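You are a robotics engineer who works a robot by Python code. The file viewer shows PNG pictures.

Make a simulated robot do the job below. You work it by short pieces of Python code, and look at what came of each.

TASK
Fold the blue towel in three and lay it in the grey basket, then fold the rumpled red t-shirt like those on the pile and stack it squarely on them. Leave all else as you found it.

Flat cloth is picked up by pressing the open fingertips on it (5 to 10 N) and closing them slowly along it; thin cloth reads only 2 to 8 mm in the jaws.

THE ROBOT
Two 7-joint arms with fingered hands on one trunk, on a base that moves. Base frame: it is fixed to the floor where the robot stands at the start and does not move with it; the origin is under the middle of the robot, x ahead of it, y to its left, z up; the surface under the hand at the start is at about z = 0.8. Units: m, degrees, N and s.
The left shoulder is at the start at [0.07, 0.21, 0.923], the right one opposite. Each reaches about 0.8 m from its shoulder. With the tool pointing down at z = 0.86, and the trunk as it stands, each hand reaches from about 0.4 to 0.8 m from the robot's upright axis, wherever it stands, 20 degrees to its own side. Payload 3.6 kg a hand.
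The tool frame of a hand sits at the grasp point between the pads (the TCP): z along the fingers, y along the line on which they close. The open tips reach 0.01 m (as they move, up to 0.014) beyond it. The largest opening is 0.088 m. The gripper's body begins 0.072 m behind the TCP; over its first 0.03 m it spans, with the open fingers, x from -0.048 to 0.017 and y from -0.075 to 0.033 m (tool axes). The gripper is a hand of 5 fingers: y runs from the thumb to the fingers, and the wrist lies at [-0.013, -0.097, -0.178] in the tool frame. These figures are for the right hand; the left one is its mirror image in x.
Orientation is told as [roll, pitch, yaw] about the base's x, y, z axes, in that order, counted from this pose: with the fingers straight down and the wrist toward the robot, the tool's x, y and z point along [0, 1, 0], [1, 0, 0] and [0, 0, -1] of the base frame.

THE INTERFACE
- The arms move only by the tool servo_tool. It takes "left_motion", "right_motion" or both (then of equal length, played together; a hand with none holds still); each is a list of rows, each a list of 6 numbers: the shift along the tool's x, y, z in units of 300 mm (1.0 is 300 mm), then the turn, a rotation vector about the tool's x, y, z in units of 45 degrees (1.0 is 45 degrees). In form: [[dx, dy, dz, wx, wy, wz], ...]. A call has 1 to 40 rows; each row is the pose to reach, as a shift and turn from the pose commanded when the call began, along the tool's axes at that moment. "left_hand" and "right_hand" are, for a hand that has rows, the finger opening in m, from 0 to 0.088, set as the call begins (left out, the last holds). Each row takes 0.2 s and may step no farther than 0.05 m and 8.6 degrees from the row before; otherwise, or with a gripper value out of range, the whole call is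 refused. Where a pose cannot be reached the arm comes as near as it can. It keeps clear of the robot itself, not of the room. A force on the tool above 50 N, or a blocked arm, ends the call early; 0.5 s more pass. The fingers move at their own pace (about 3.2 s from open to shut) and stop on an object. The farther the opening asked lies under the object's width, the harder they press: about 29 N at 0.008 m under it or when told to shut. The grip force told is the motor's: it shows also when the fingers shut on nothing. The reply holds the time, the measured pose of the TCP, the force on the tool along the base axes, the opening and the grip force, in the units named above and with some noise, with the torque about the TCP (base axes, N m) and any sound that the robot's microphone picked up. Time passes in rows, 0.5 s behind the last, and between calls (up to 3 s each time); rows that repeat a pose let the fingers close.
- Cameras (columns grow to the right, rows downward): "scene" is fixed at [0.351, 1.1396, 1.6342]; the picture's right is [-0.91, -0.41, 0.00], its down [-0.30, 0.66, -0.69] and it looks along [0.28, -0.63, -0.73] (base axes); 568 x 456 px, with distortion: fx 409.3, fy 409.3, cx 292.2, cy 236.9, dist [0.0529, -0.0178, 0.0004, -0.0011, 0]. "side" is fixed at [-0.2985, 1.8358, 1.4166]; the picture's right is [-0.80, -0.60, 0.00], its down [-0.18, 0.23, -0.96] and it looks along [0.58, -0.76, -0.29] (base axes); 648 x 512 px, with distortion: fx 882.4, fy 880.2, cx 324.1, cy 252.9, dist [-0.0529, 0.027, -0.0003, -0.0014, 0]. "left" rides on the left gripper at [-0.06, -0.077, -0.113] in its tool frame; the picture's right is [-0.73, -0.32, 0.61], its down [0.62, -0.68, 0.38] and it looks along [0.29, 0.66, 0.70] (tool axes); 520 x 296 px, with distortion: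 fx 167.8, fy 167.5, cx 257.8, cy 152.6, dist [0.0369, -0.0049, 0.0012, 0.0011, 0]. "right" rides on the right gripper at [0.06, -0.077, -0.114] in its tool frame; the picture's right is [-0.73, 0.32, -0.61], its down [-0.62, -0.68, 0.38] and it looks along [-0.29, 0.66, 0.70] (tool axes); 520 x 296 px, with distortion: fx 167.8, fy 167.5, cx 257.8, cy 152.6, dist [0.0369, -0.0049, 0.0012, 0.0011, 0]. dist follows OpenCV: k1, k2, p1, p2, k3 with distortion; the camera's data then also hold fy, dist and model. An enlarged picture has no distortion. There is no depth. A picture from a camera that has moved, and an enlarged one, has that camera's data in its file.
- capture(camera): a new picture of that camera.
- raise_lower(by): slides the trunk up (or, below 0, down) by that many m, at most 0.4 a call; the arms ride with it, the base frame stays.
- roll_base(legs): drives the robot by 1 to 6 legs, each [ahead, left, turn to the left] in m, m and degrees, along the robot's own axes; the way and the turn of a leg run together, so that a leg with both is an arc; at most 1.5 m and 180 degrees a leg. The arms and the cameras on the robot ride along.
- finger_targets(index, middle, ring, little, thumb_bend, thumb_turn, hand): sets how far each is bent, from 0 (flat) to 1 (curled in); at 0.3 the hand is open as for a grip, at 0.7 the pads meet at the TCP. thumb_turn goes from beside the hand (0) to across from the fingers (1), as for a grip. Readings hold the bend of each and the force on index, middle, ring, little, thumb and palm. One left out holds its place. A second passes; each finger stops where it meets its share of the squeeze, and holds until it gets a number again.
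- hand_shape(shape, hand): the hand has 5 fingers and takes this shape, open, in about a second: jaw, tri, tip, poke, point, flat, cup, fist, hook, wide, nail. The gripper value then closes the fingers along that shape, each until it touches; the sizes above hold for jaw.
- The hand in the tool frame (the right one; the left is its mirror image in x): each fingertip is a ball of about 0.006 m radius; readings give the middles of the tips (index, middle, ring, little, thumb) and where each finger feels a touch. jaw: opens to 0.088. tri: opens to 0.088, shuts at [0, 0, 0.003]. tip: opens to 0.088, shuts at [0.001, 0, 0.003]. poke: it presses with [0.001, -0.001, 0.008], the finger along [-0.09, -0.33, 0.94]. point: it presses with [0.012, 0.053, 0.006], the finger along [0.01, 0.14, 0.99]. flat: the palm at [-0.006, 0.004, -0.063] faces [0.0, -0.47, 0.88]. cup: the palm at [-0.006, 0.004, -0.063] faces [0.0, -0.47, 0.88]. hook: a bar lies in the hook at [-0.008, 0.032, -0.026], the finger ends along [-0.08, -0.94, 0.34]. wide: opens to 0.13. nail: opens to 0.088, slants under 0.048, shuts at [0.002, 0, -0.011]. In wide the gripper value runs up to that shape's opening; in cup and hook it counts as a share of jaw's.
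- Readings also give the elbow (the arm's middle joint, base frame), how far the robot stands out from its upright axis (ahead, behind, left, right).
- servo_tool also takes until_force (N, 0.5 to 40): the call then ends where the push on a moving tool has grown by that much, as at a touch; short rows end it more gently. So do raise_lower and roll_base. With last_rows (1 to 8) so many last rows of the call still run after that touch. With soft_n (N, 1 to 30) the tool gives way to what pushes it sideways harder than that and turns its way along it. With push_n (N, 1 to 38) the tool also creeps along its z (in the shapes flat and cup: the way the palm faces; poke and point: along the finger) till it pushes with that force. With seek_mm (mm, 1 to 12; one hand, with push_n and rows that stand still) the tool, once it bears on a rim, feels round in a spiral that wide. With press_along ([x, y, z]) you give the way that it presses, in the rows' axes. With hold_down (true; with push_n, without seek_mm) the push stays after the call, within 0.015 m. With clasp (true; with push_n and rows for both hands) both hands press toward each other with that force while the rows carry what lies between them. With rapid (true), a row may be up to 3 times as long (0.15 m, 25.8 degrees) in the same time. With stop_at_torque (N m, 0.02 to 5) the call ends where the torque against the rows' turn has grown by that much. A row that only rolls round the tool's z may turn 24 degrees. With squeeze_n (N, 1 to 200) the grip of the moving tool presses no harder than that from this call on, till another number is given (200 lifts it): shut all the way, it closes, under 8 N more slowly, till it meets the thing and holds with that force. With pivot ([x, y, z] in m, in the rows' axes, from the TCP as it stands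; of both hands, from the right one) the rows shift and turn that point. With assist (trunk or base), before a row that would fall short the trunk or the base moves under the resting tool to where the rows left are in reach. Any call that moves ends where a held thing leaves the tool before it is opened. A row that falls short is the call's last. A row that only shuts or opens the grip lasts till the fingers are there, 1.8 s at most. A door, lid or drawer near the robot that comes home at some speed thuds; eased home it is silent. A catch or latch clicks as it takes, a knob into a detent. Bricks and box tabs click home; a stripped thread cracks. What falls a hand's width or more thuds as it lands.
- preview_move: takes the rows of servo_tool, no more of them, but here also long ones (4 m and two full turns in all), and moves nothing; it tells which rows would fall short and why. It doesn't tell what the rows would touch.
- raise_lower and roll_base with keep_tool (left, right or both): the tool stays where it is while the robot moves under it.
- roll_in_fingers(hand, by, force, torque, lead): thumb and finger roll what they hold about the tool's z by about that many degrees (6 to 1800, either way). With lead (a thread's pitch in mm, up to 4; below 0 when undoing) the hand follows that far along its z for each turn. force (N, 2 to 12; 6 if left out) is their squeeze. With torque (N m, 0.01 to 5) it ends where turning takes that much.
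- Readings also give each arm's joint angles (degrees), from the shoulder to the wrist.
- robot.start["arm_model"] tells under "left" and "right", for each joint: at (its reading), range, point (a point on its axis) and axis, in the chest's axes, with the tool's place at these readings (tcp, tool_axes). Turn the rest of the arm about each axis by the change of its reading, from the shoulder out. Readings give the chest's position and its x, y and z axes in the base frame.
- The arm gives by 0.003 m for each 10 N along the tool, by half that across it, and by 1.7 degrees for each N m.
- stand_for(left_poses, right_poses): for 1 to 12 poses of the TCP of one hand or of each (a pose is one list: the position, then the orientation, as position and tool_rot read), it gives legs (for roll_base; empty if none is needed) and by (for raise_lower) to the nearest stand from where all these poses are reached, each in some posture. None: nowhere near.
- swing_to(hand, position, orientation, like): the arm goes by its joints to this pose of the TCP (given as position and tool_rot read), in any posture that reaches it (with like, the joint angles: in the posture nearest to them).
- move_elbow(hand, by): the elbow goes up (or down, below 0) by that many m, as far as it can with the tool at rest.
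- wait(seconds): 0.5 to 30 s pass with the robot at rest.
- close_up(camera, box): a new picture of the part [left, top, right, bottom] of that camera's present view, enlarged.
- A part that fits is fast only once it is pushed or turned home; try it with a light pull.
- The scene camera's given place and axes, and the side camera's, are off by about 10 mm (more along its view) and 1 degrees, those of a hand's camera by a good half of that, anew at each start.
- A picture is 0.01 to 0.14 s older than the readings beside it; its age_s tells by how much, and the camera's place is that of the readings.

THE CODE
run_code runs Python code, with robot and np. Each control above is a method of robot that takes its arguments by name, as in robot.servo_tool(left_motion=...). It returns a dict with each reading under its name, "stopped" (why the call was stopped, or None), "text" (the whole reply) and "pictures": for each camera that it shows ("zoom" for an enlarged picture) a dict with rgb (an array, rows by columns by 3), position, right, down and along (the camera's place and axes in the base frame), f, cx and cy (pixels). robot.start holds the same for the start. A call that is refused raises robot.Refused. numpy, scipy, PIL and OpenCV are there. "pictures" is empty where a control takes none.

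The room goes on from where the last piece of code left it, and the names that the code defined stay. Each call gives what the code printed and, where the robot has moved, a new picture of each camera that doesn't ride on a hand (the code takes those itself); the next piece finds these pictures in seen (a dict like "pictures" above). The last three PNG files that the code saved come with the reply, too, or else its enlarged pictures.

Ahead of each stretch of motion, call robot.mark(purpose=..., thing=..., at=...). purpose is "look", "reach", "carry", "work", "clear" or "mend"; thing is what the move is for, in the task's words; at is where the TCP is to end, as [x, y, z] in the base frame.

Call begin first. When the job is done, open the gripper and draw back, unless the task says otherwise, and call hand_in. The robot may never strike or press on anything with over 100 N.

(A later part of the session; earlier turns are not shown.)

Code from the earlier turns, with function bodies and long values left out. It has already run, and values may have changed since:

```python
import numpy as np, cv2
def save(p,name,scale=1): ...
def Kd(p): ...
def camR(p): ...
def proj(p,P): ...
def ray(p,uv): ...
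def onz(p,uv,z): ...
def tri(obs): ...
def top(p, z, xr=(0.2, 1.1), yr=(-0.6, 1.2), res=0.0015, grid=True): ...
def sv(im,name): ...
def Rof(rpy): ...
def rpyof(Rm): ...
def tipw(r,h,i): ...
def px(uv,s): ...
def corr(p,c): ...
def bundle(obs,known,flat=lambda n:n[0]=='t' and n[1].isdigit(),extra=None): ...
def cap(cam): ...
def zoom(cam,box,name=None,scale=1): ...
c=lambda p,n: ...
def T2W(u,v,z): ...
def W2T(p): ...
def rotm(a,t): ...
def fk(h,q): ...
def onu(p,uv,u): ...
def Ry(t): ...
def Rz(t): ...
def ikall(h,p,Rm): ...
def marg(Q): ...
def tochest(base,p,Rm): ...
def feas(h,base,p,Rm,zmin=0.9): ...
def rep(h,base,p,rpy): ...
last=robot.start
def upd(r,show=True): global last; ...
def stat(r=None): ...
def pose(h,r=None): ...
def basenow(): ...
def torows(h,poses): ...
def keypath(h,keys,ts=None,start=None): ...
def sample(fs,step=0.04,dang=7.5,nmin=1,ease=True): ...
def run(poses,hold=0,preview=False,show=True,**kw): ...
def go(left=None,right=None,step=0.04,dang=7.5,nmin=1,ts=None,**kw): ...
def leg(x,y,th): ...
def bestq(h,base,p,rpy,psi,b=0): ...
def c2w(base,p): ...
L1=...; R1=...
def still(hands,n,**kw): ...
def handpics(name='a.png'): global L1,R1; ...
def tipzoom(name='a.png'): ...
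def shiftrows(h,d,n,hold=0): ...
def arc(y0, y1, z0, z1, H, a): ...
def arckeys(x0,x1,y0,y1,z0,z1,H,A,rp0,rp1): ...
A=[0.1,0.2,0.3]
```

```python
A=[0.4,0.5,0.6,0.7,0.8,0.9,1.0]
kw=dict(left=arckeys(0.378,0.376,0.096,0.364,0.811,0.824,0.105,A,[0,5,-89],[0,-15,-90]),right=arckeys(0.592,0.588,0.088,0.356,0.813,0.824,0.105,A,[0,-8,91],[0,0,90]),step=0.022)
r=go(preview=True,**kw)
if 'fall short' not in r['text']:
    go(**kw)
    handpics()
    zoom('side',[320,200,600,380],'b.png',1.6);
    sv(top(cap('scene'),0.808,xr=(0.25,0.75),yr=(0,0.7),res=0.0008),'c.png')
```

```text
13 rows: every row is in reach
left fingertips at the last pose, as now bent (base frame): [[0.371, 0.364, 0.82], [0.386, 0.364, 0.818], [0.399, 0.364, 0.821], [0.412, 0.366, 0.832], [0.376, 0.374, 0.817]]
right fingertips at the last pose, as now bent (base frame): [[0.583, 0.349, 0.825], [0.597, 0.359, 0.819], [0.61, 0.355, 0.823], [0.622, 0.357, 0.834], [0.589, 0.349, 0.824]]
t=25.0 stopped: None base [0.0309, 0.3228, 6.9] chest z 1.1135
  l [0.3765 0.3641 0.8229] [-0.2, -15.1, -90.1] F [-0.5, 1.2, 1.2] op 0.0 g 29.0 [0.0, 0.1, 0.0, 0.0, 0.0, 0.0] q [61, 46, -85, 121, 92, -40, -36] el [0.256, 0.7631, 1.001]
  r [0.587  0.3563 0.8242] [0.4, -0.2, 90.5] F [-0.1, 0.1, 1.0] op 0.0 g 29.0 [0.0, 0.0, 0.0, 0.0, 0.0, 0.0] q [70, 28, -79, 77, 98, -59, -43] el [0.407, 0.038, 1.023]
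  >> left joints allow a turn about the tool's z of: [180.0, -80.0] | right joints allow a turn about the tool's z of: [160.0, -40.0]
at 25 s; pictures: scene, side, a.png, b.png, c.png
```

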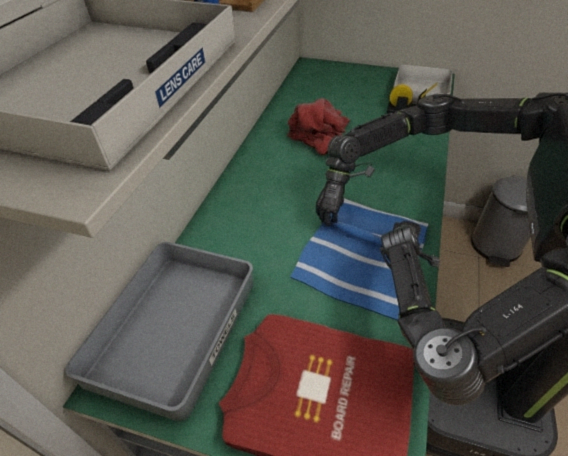

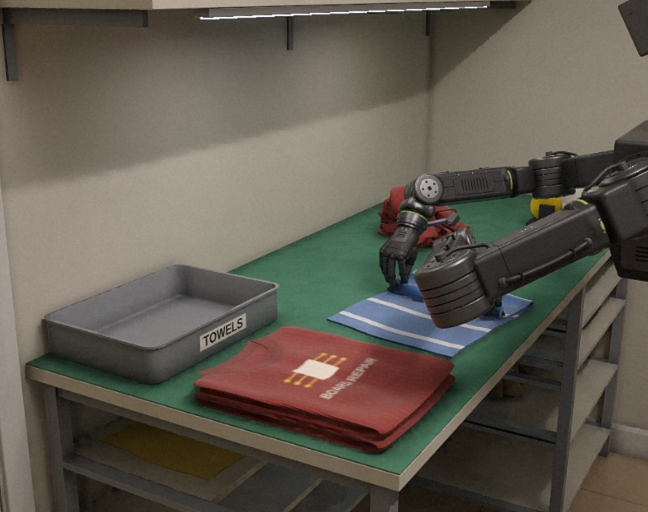

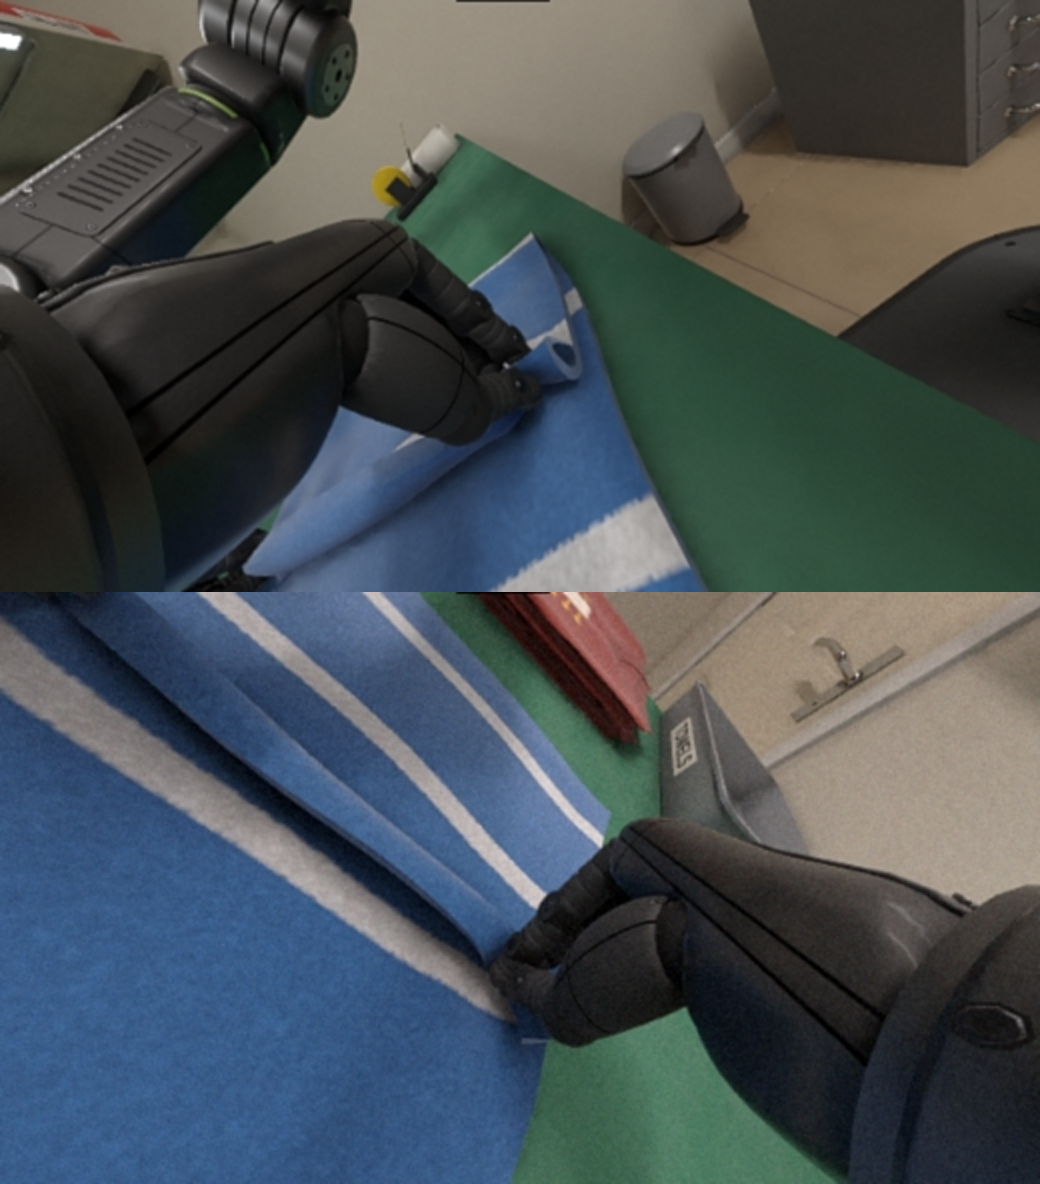

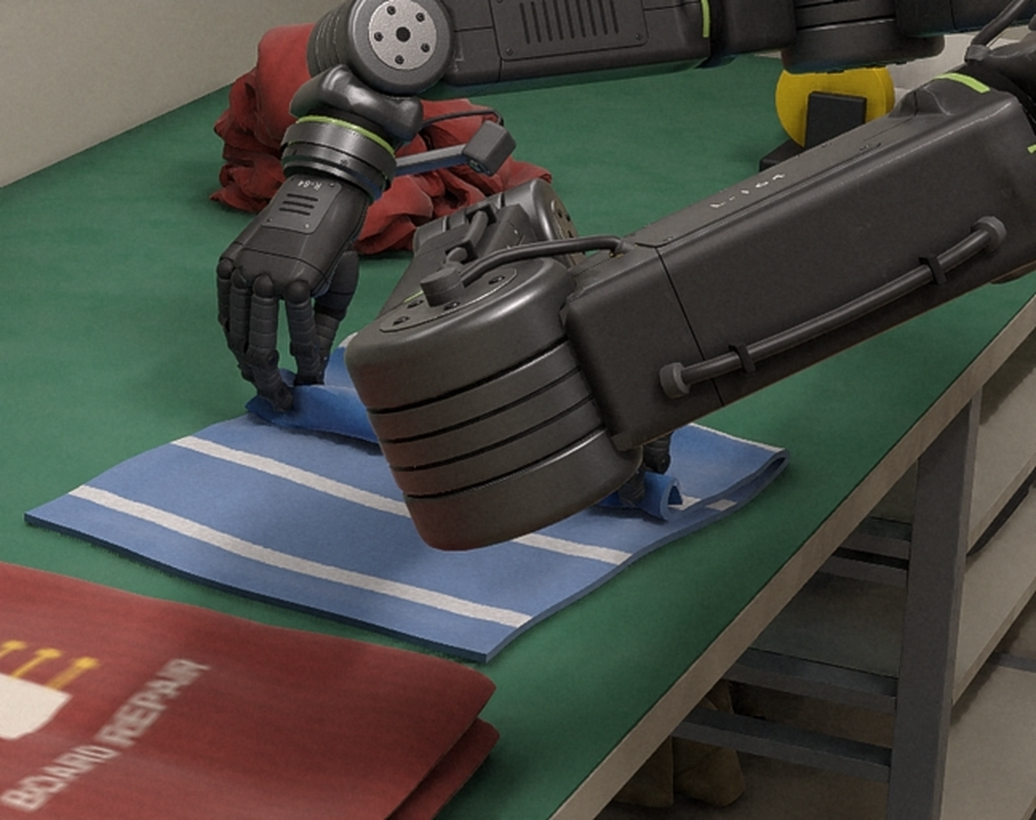

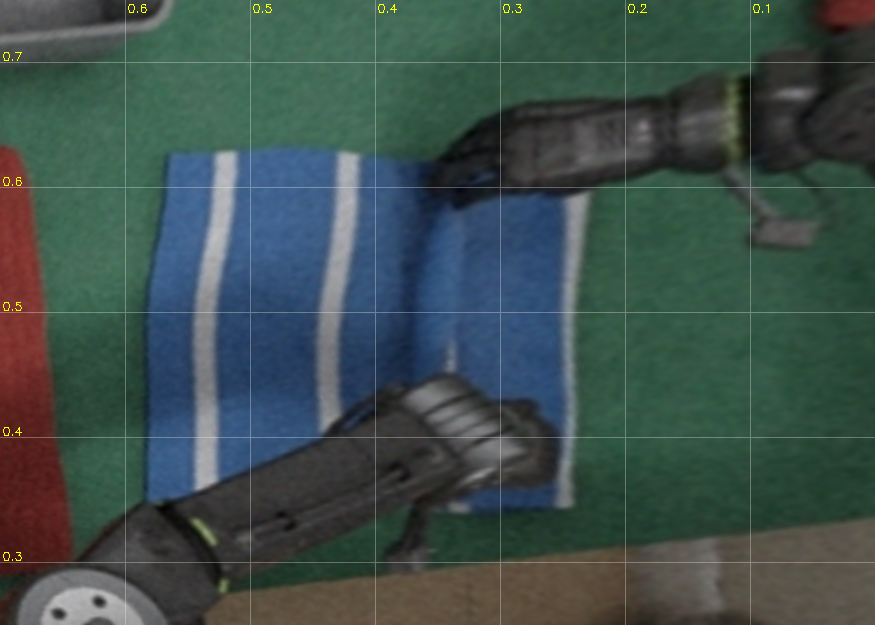

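```python
robot.mark(purpose='clear',thing='blue towel',at=[0.585,0.42,0.86])
ps={}
for h,keys in(('left',[([0.376,0.368,0.824],None),([0.376,0.385,0.827],None),([0.378,0.425,0.835],[0,-10,-90]),([0.385,0.46,0.865],[0,-6,-90])]),('right',[([0.587,0.360,0.825],None),([0.587,0.377,0.827],None),([0.587,0.415,0.835],None),([0.575,0.435,0.865],[0,0,85])])):
    f=keypath(h,keys,ts=[3,6,9,11]); ps[h]=[f(s) for s in np.arange(1,12)/11]
run(ps,left_hand=0.045,right_hand=0.045)
handpics()
zoom('side',[320,200,600,380],'b.png',1.6);
sv(top(cap('scene'),0.808,xr=(0.25,0.75),yr=(0,0.7),res=0.0008),'c.png')
```

```text
t=28.7 stopped: None base [0.0309, 0.3228, 6.9] chest z 1.1128
  l [0.3845 0.4598 0.8639] [0.1, -6.3, -90.0] F [0.0, 0.2, -0.1] op 0.045 g 0.0 [0.0, 0.0, 0.1, 0.1, 0.0, 0.1] q [68, 59, -81, 124, 102, -52, -42] el [0.216, 0.807, 1.05]
  r [0.5751 0.4357 0.8632] [0.0, 0.3, 84.8] F [0.4, 0.3, -0.2] op 0.0453 g 0.1 [0.0, 0.1, 0.1, 0.0, 0.1, 0.1] q [76, 18, -82, 77, 91, -56, -25] el [0.424, 0.088, 1.046]
  >> left joints allow a turn about the tool's z of: [160.0, -60.0] | right joints allow a turn about the tool's z of: [140.0, -40.0]
at 29 s; pictures: scene, side, a.png, b.png, c.png
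```

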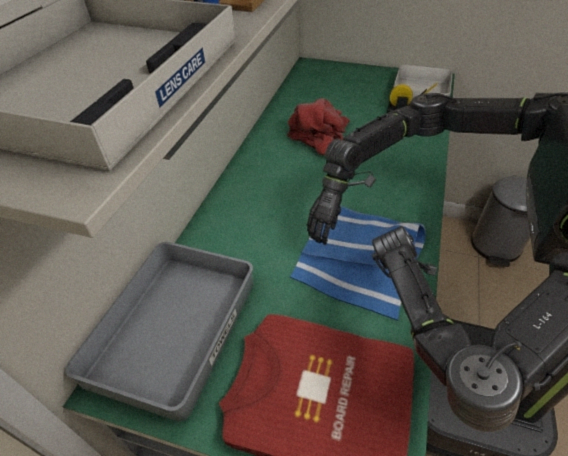

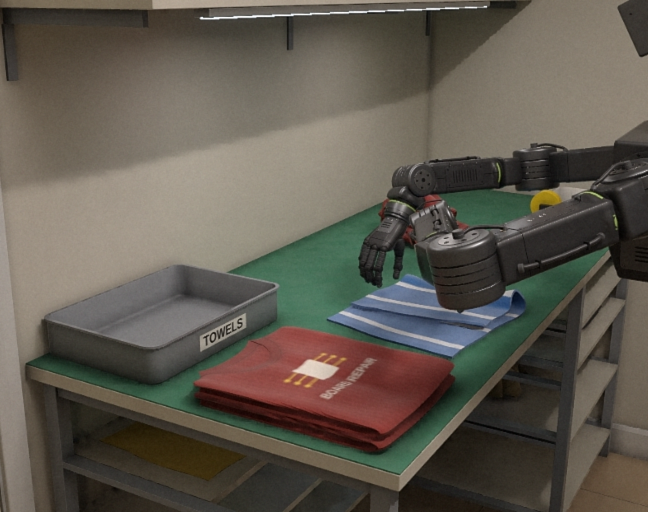

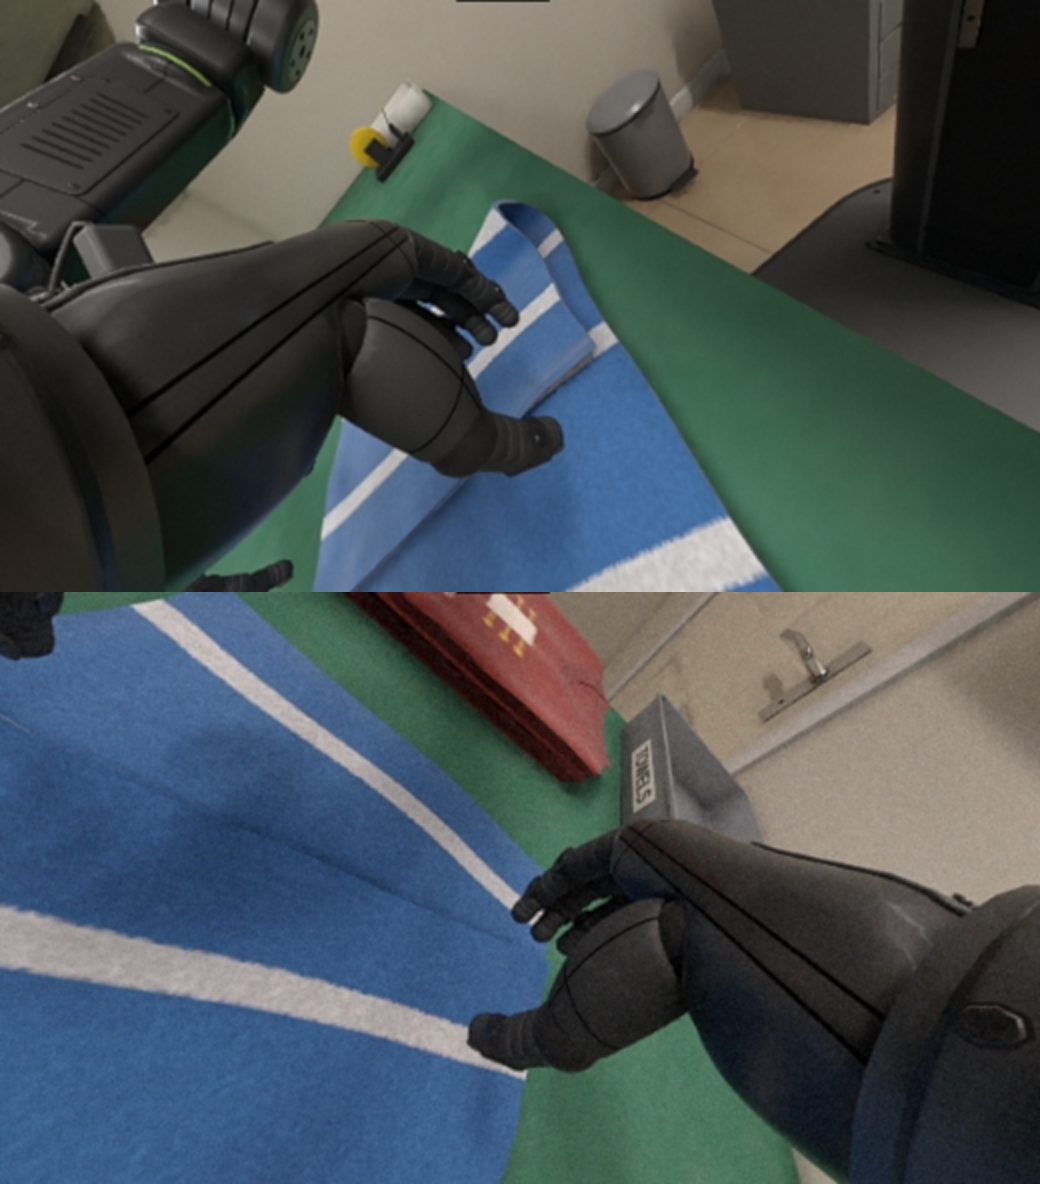

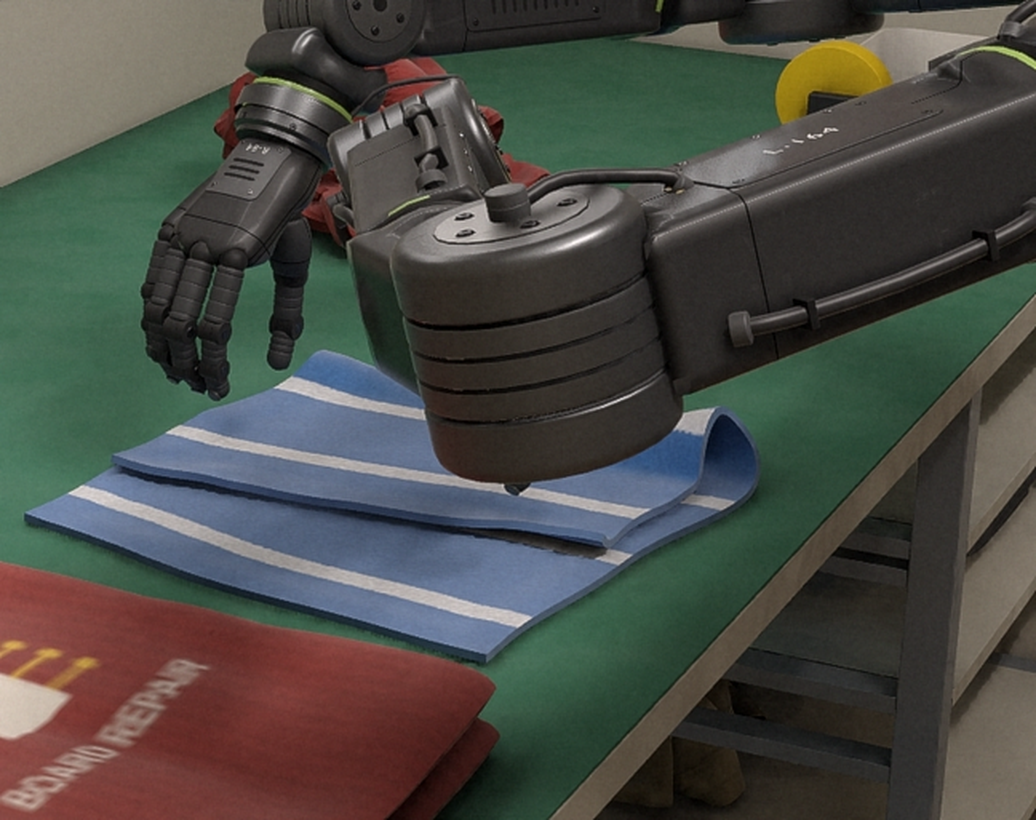

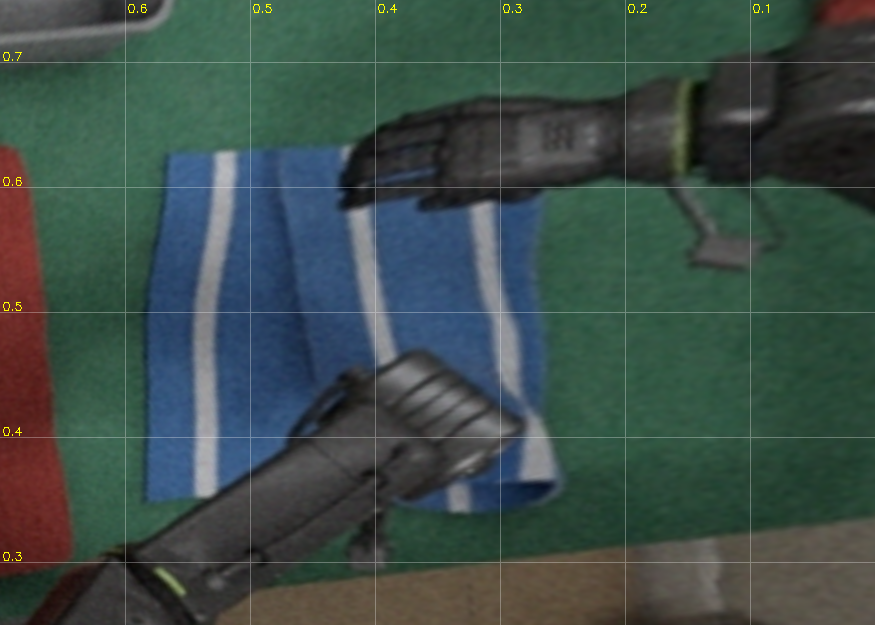

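```python
Za=zoom('side',[320,200,600,380]);Zb=zoom('scene',[280,190,440,325],'a.png',1.8)
print('far corner',onz(Za,[px((113,456),1.6)],0.81),'near corner',onz(Za,[px((607,541),1.6)],0.81))
print('near corner tri',tri([(Za,px((607,541),1.6)),(L1,px((595,350),2))]))
print('loop top tri',tri([(Za,px((720,408),1.6)),(L1,px((500,202),2))]))
sv(np.hstack([top(x,0.81,xr=(0.3,0.7),yr=(0.2,0.62),res=0.0007) for x in(L1,R1)]),'b.png')
```

```text
far corner [[0.6339 0.4745 0.81  ]] near corner [[0.3638 0.4258 0.81  ]]
near corner tri (array([0.3611, 0.4388, 0.8146]), [array([-4.1,  0.2]), array([ 1.3, -2.6])])
loop top tri (array([0.3624, 0.3001, 0.8468]), [array([ 0. , -0.2]), array([0.1, 0.2])])
at 29 s; pictures: a.png, b.png
```

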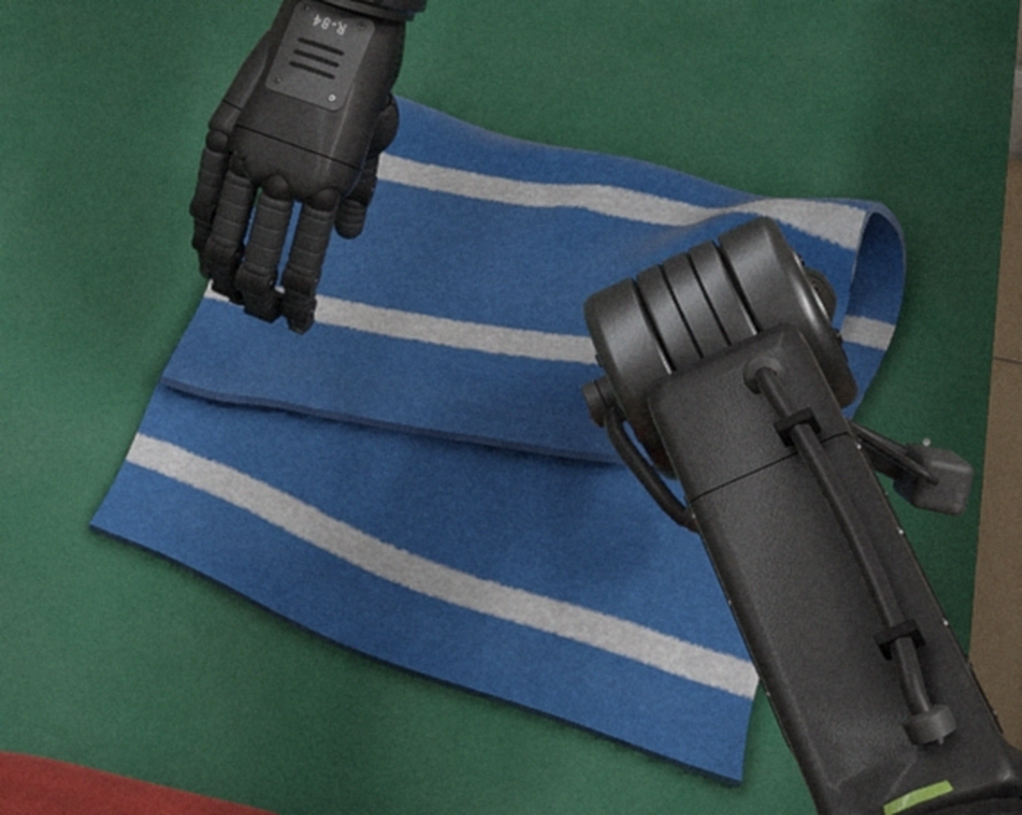

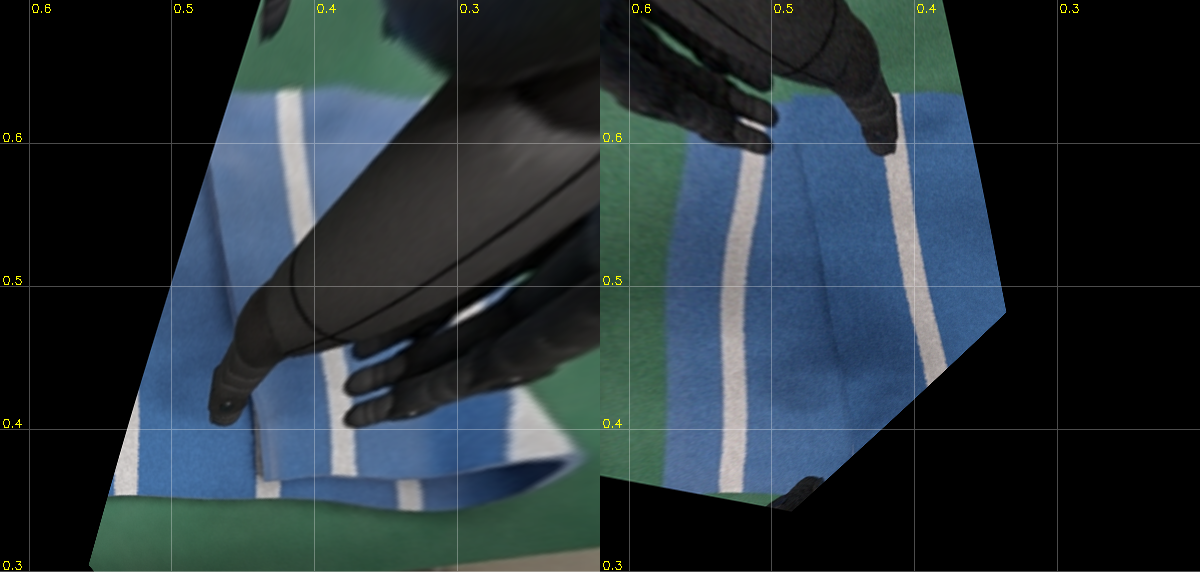

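```python
robot.mark(purpose='mend',thing='blue towel',at=[0.585,0.352,0.816])
go(left=[([0.385,0.405,0.84],[0,-3,-90]),([0.385,0.395,0.816],[0,-2,-90])],right=[([0.583,0.431,0.84],[0,-1,88]),([0.585,0.43,0.816],[0,-2,90])],step=0.02,hold=1)
tipzoom()
```

```text
t=30.8 stopped: None base [0.0309, 0.3228, 6.9] chest z 1.1129
  l [0.385  0.3953 0.8166] [0.2, -2.1, -90.0] F [0.3, 1.1, 2.3] op 0.045 g 0.0 [0.1, 0.0, 0.0, 0.0, 0.1, 0.0] q [66, 45, -87, 121, 84, -51, -26] el [0.269, 0.761, 1.019]
  r [0.5854 0.4302 0.8172] [-0.2, -2.1, 89.8] F [-0.3, 0.3, 1.5] op 0.045 g 0.1 [0.0, 0.1, 0.0, 0.1, 0.1, 0.1] q [70, 17, -80, 69, 95, -55, -40] el [0.416, 0.095, 1.016]
  >> left joints allow a turn about the tool's z of: [170.0, -70.0] | right joints allow a turn about the tool's z of: [150.0, -40.0]
at 31 s; pictures: scene, side, a.png
```

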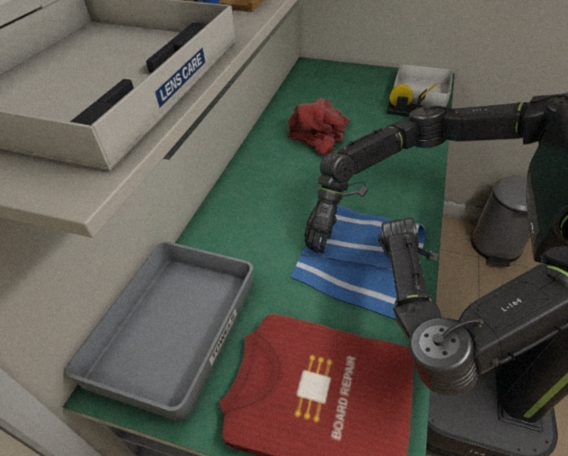

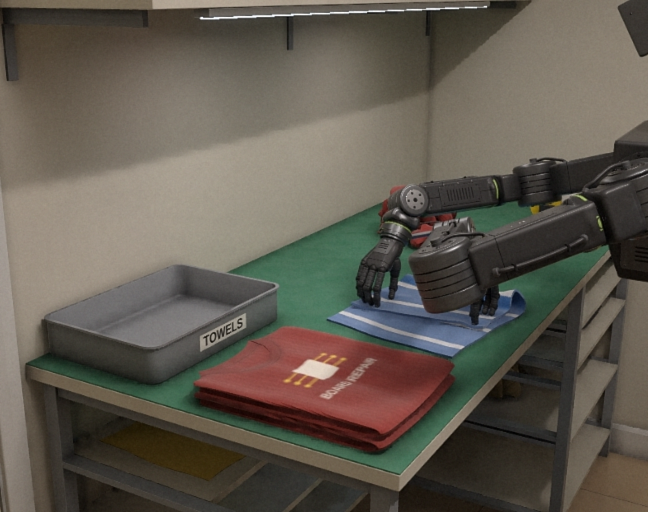

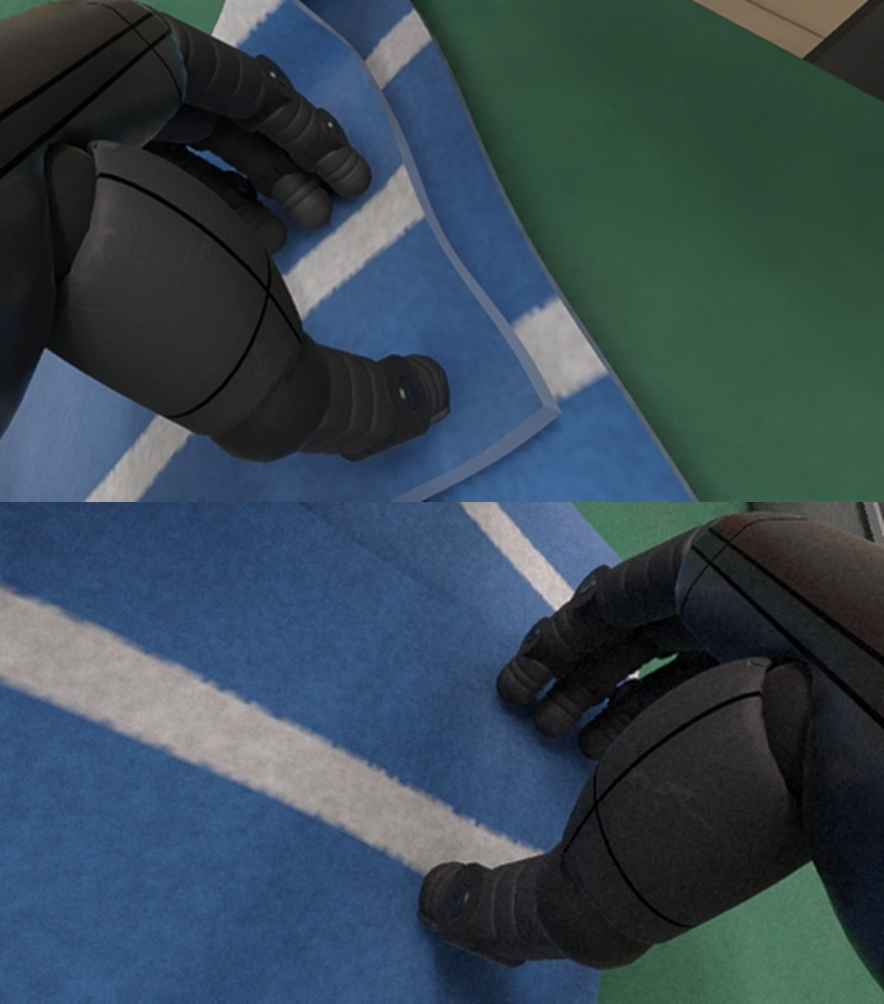

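```python
go(left=[([0.383,0.380,0.817],None)],right=[([0.583,0.39,0.817],None)],step=0.01)
zoom('side',[320,200,600,380],'b.png',1.6);
sv(top(cap('scene'),0.808,xr=(0.25,0.75),yr=(0,0.7),res=0.0008),'c.png')
```

```text
t=32.7 stopped: None base [0.0309, 0.3228, 6.9] chest z 1.113
  l [0.3831 0.3794 0.8167] [0.1, -2.1, -90.0] F [0.4, 0.9, 2.0] op 0.0297 g 1.2 [0.1, 0.1, 0.0, 0.0, 0.1, 0.0] q [68, 42, -89, 121, 82, -50, -23] el [0.28, 0.751, 1.019]
  r [0.5829 0.3904 0.8169] [-0.2, -2.1, 89.8] F [0.2, 2.4, 1.3] op 0.0453 g 0.0 [0.0, 0.1, 0.0, 0.1, 0.0, 0.0] q [70, 24, -80, 75, 96, -55, -41] el [0.411, 0.057, 1.017]
  >> left joints allow a turn about the tool's z of: [170.0, -70.0] | right joints allow a turn about the tool's z of: [160.0, -40.0]
at 33 s; pictures: scene, side, b.png, c.png
```

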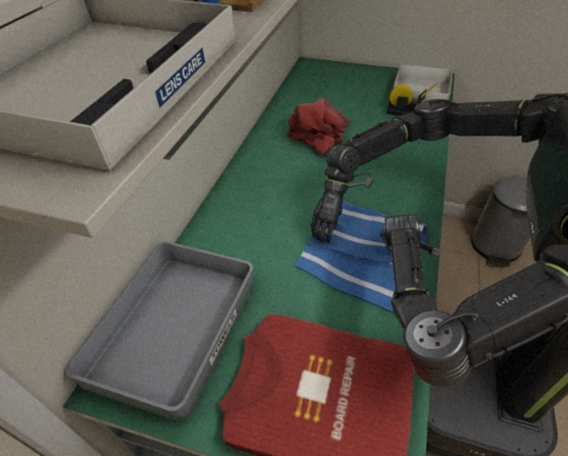

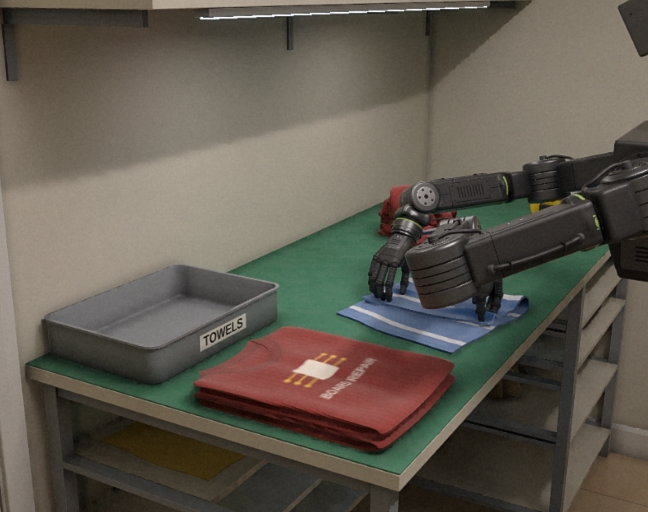

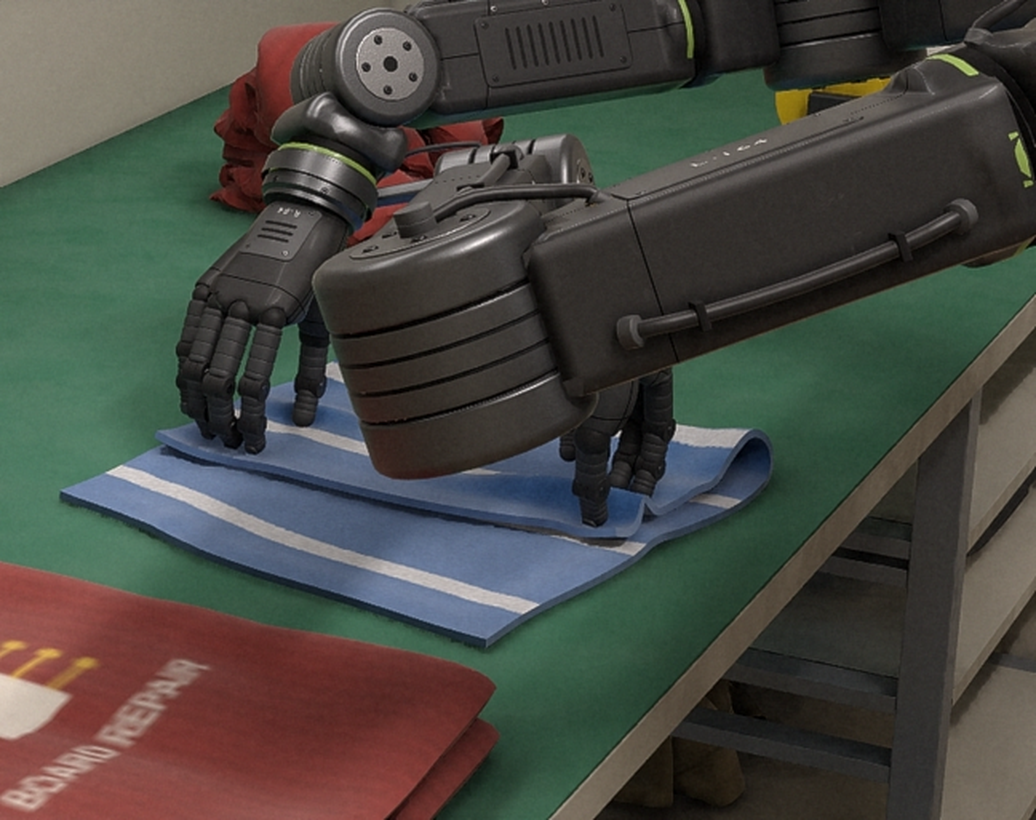

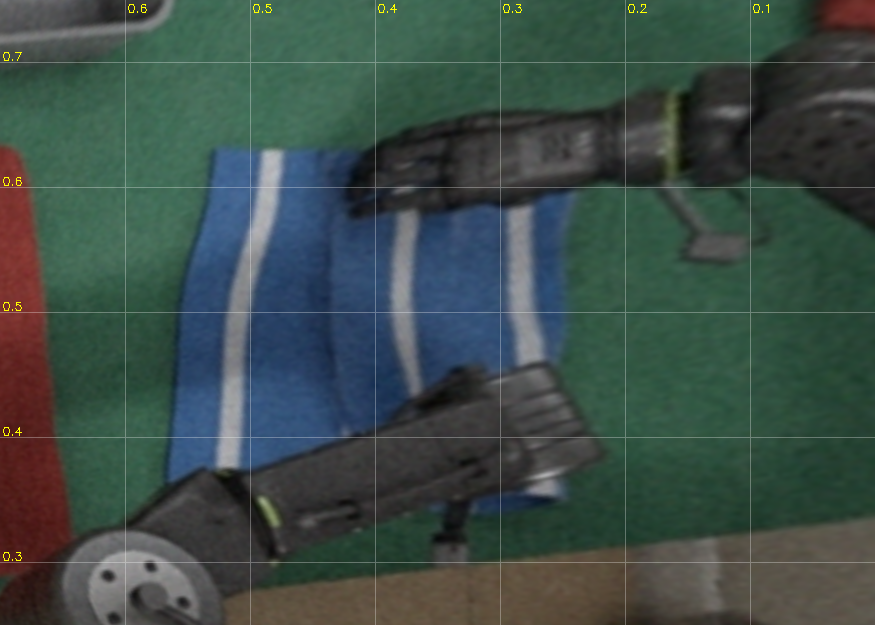

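```python
robot.mark(purpose='mend',thing='blue towel',at=[0.595,0.52,0.812])
kw=dict(left=[([0.385,0.385,0.84],None),([0.45,0.50,0.865],None),([0.585,0.522,0.845],[0,-3.5,-92]),([0.595,0.521,0.817],[0,-3.5,-94])],step=0.035)
r=go(preview=True,**kw)
if 'fall short' not in r['text']:
    go(left_hand=0.046,**kw)
    handpics()
    sv(np.hstack([top(x,0.806,xr=(0.3,0.7),yr=(0.2,0.62),res=0.0007) for x in(L1,R1)]),'b.png')
    sv(top(cap('scene'),0.808,xr=(0.25,0.75),yr=(0,0.7),res=0.0008),'c.png')
```

```text
11 rows: every row is in reach
left fingertips at the last pose, as now bent (base frame): [[0.589, 0.502, 0.815], [0.602, 0.5, 0.815], [0.618, 0.504, 0.818], [0.63, 0.502, 0.828], [0.596, 0.543, 0.813]]
t=35.6 stopped: None base [0.0309, 0.3228, 6.9] chest z 1.1125
  l [0.595  0.5214 0.817 ] [0.1, -3.5, -94.0] F [-0.4, 0.5, 0.3] op 0.0447 g 0.0 [0.1, 0.1, 0.0, 0.1, 0.0, 0.1] q [74, 29, -82, 56, 118, -74, -84] el [0.331, 0.695, 1.037]
  r [0.5829 0.3901 0.817 ] [-0.3, -2.1, 89.8] F [-0.1, 1.0, 1.4] op 0.0459 g 0.0 [0.1, 0.0, 0.0, 0.1, 0.1, 0.1] q [70, 24, -80, 76, 96, -55, -41] el [0.411, 0.057, 1.017]
  >> left joints allow a turn about the tool's z of: [10.0, -190.0]
at 36 s; pictures: scene, side, a.png, b.png, c.png
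```

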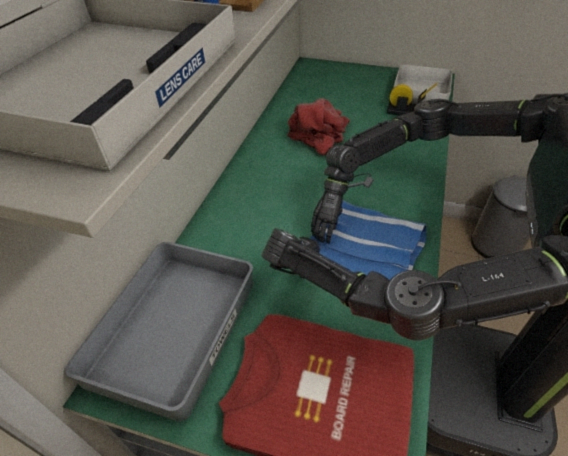

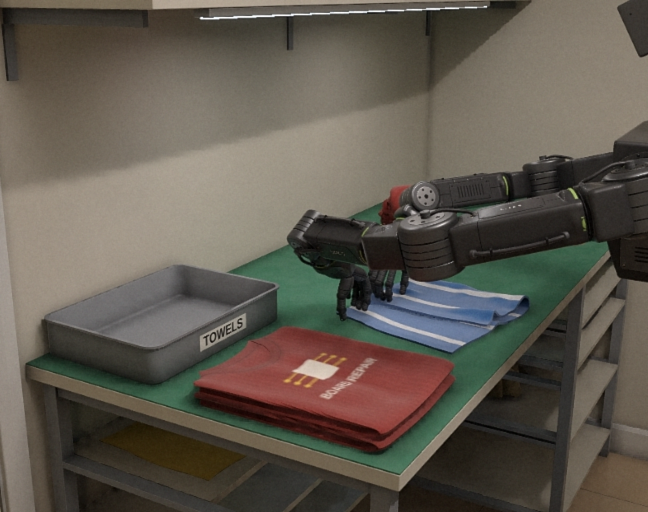

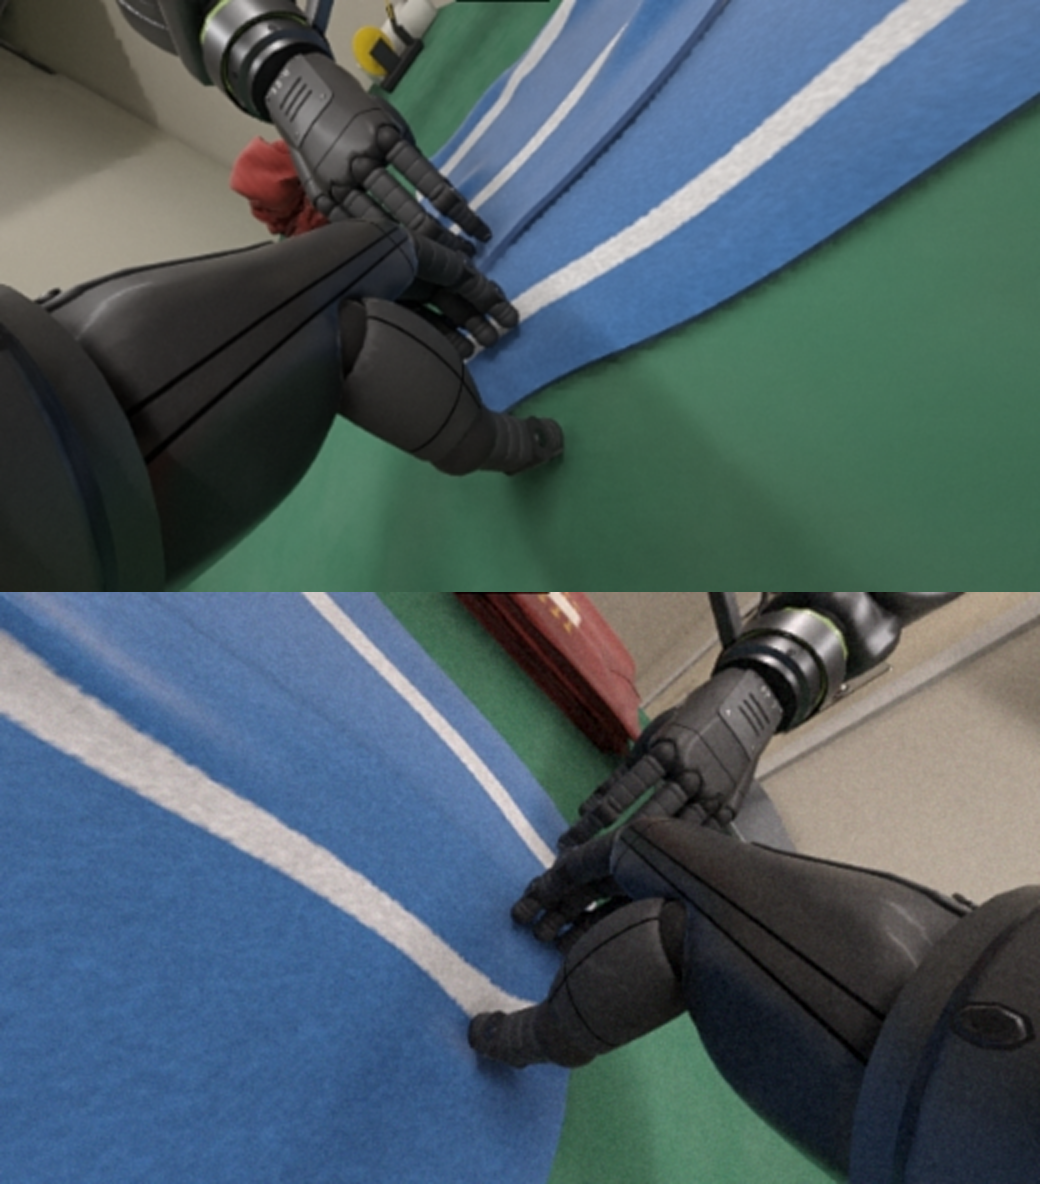

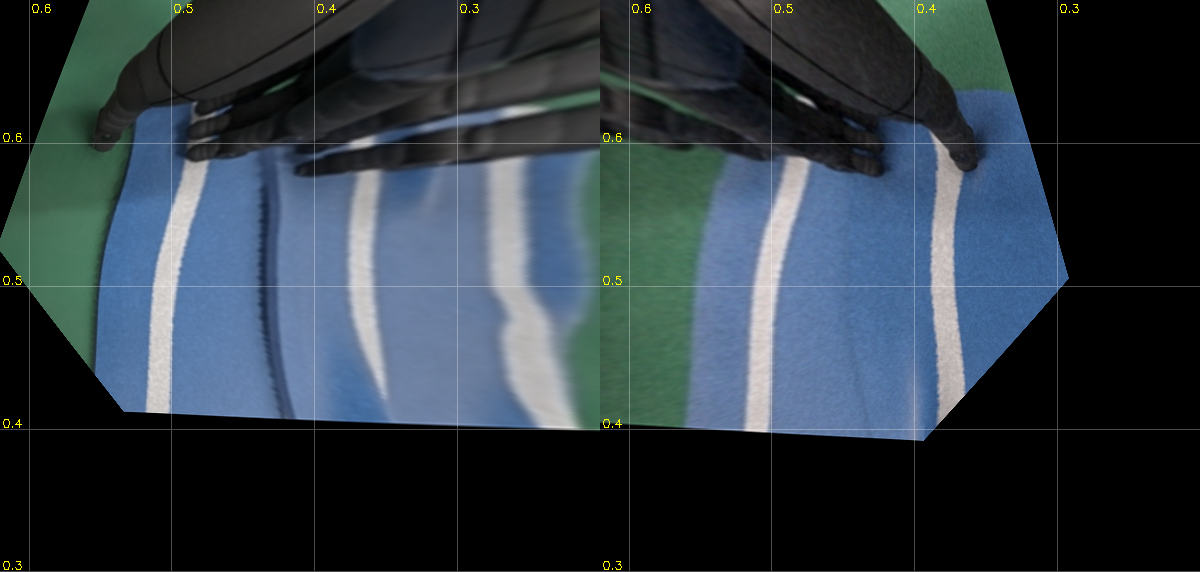

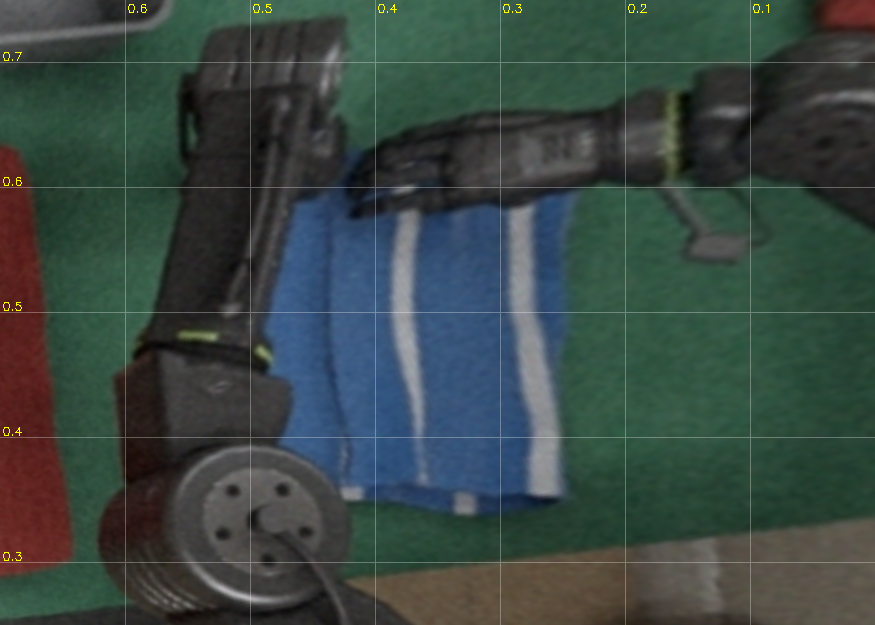

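```python
run({'left':shiftrows('left',[0,-0.004,-0.004],2,3)},push_n=6)
run({'left':shiftrows('left',[0,0,0],8,2)},push_n=6,left_hand=0.0)
print(last['left_fingertips'])
tipzoom()
```

```text
t=37.1 stopped: None base [0.0309, 0.3228, 6.9] chest z 1.1125
  l [0.5955 0.5169 0.8113] [0.3, -3.1, -93.9] F [-0.1, 2.6, 6.2] op 0.0468 g 0.2 [0.0, 0.1, 0.0, 0.1, 5.3, 0.1] q [73, 28, -82, 55, 118, -73, -83] el [0.332, 0.692, 1.034]
  r [0.5825 0.3903 0.817 ] [-0.3, -2.1, 89.8] F [0.1, 0.9, 1.6] op 0.0459 g 0.0 [0.0, 0.0, 0.0, 0.0, 0.0, 0.0] q [70, 24, -80, 76, 96, -55, -41] el [0.411, 0.057, 1.017]
  >> left_mean force: [-0.06, 2.06, 7.05] | left_touch: [-, -, -, -, [-0.0031, -0.0346, 0.0091]] | right_mean force: [0.01, 1.28, 0.98] | left joints allow a turn about the tool's z of: [10.0, -190.0]
t=42.0 stopped: None base [0.0309, 0.3228, 6.9] chest z 1.1125
  l [0.5952 0.5143 0.8134] [0.4, -3.6, -94.0] F [-2.1, -3.6, 6.5] op 0.0 g 28.8 [0.0, 0.1, 0.1, 0.0, 0.1, 0.0] q [73, 28, -81, 55, 118, -73, -84] el [0.332, 0.692, 1.034]
  r [0.5828 0.3895 0.8173] [-0.3, -2.2, 89.8] F [-0.1, 1.4, 1.2] op 0.0462 g 0.0 [0.0, 0.1, 0.0, 0.0, 0.0, 0.0] q [70, 24, -80, 75, 96, -55, -41] el [0.411, 0.057, 1.017]
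  >> left_mean force: [-1.11, -3.68, 7.46] | right_mean force: [0.01, 1.43, 1.12] | left joints allow a turn about the tool's z of: [10.0, -190.0]
[[-0.0048, 0.0033, 0.004], [0.0094, 0.002, 0.0041], [0.0227, -0.0018, -0.0004], [0.0355, 0.0002, -0.0105], [-0.0006, -0.0088, 0.0019]]
at 42 s; pictures: scene, side, a.png
```

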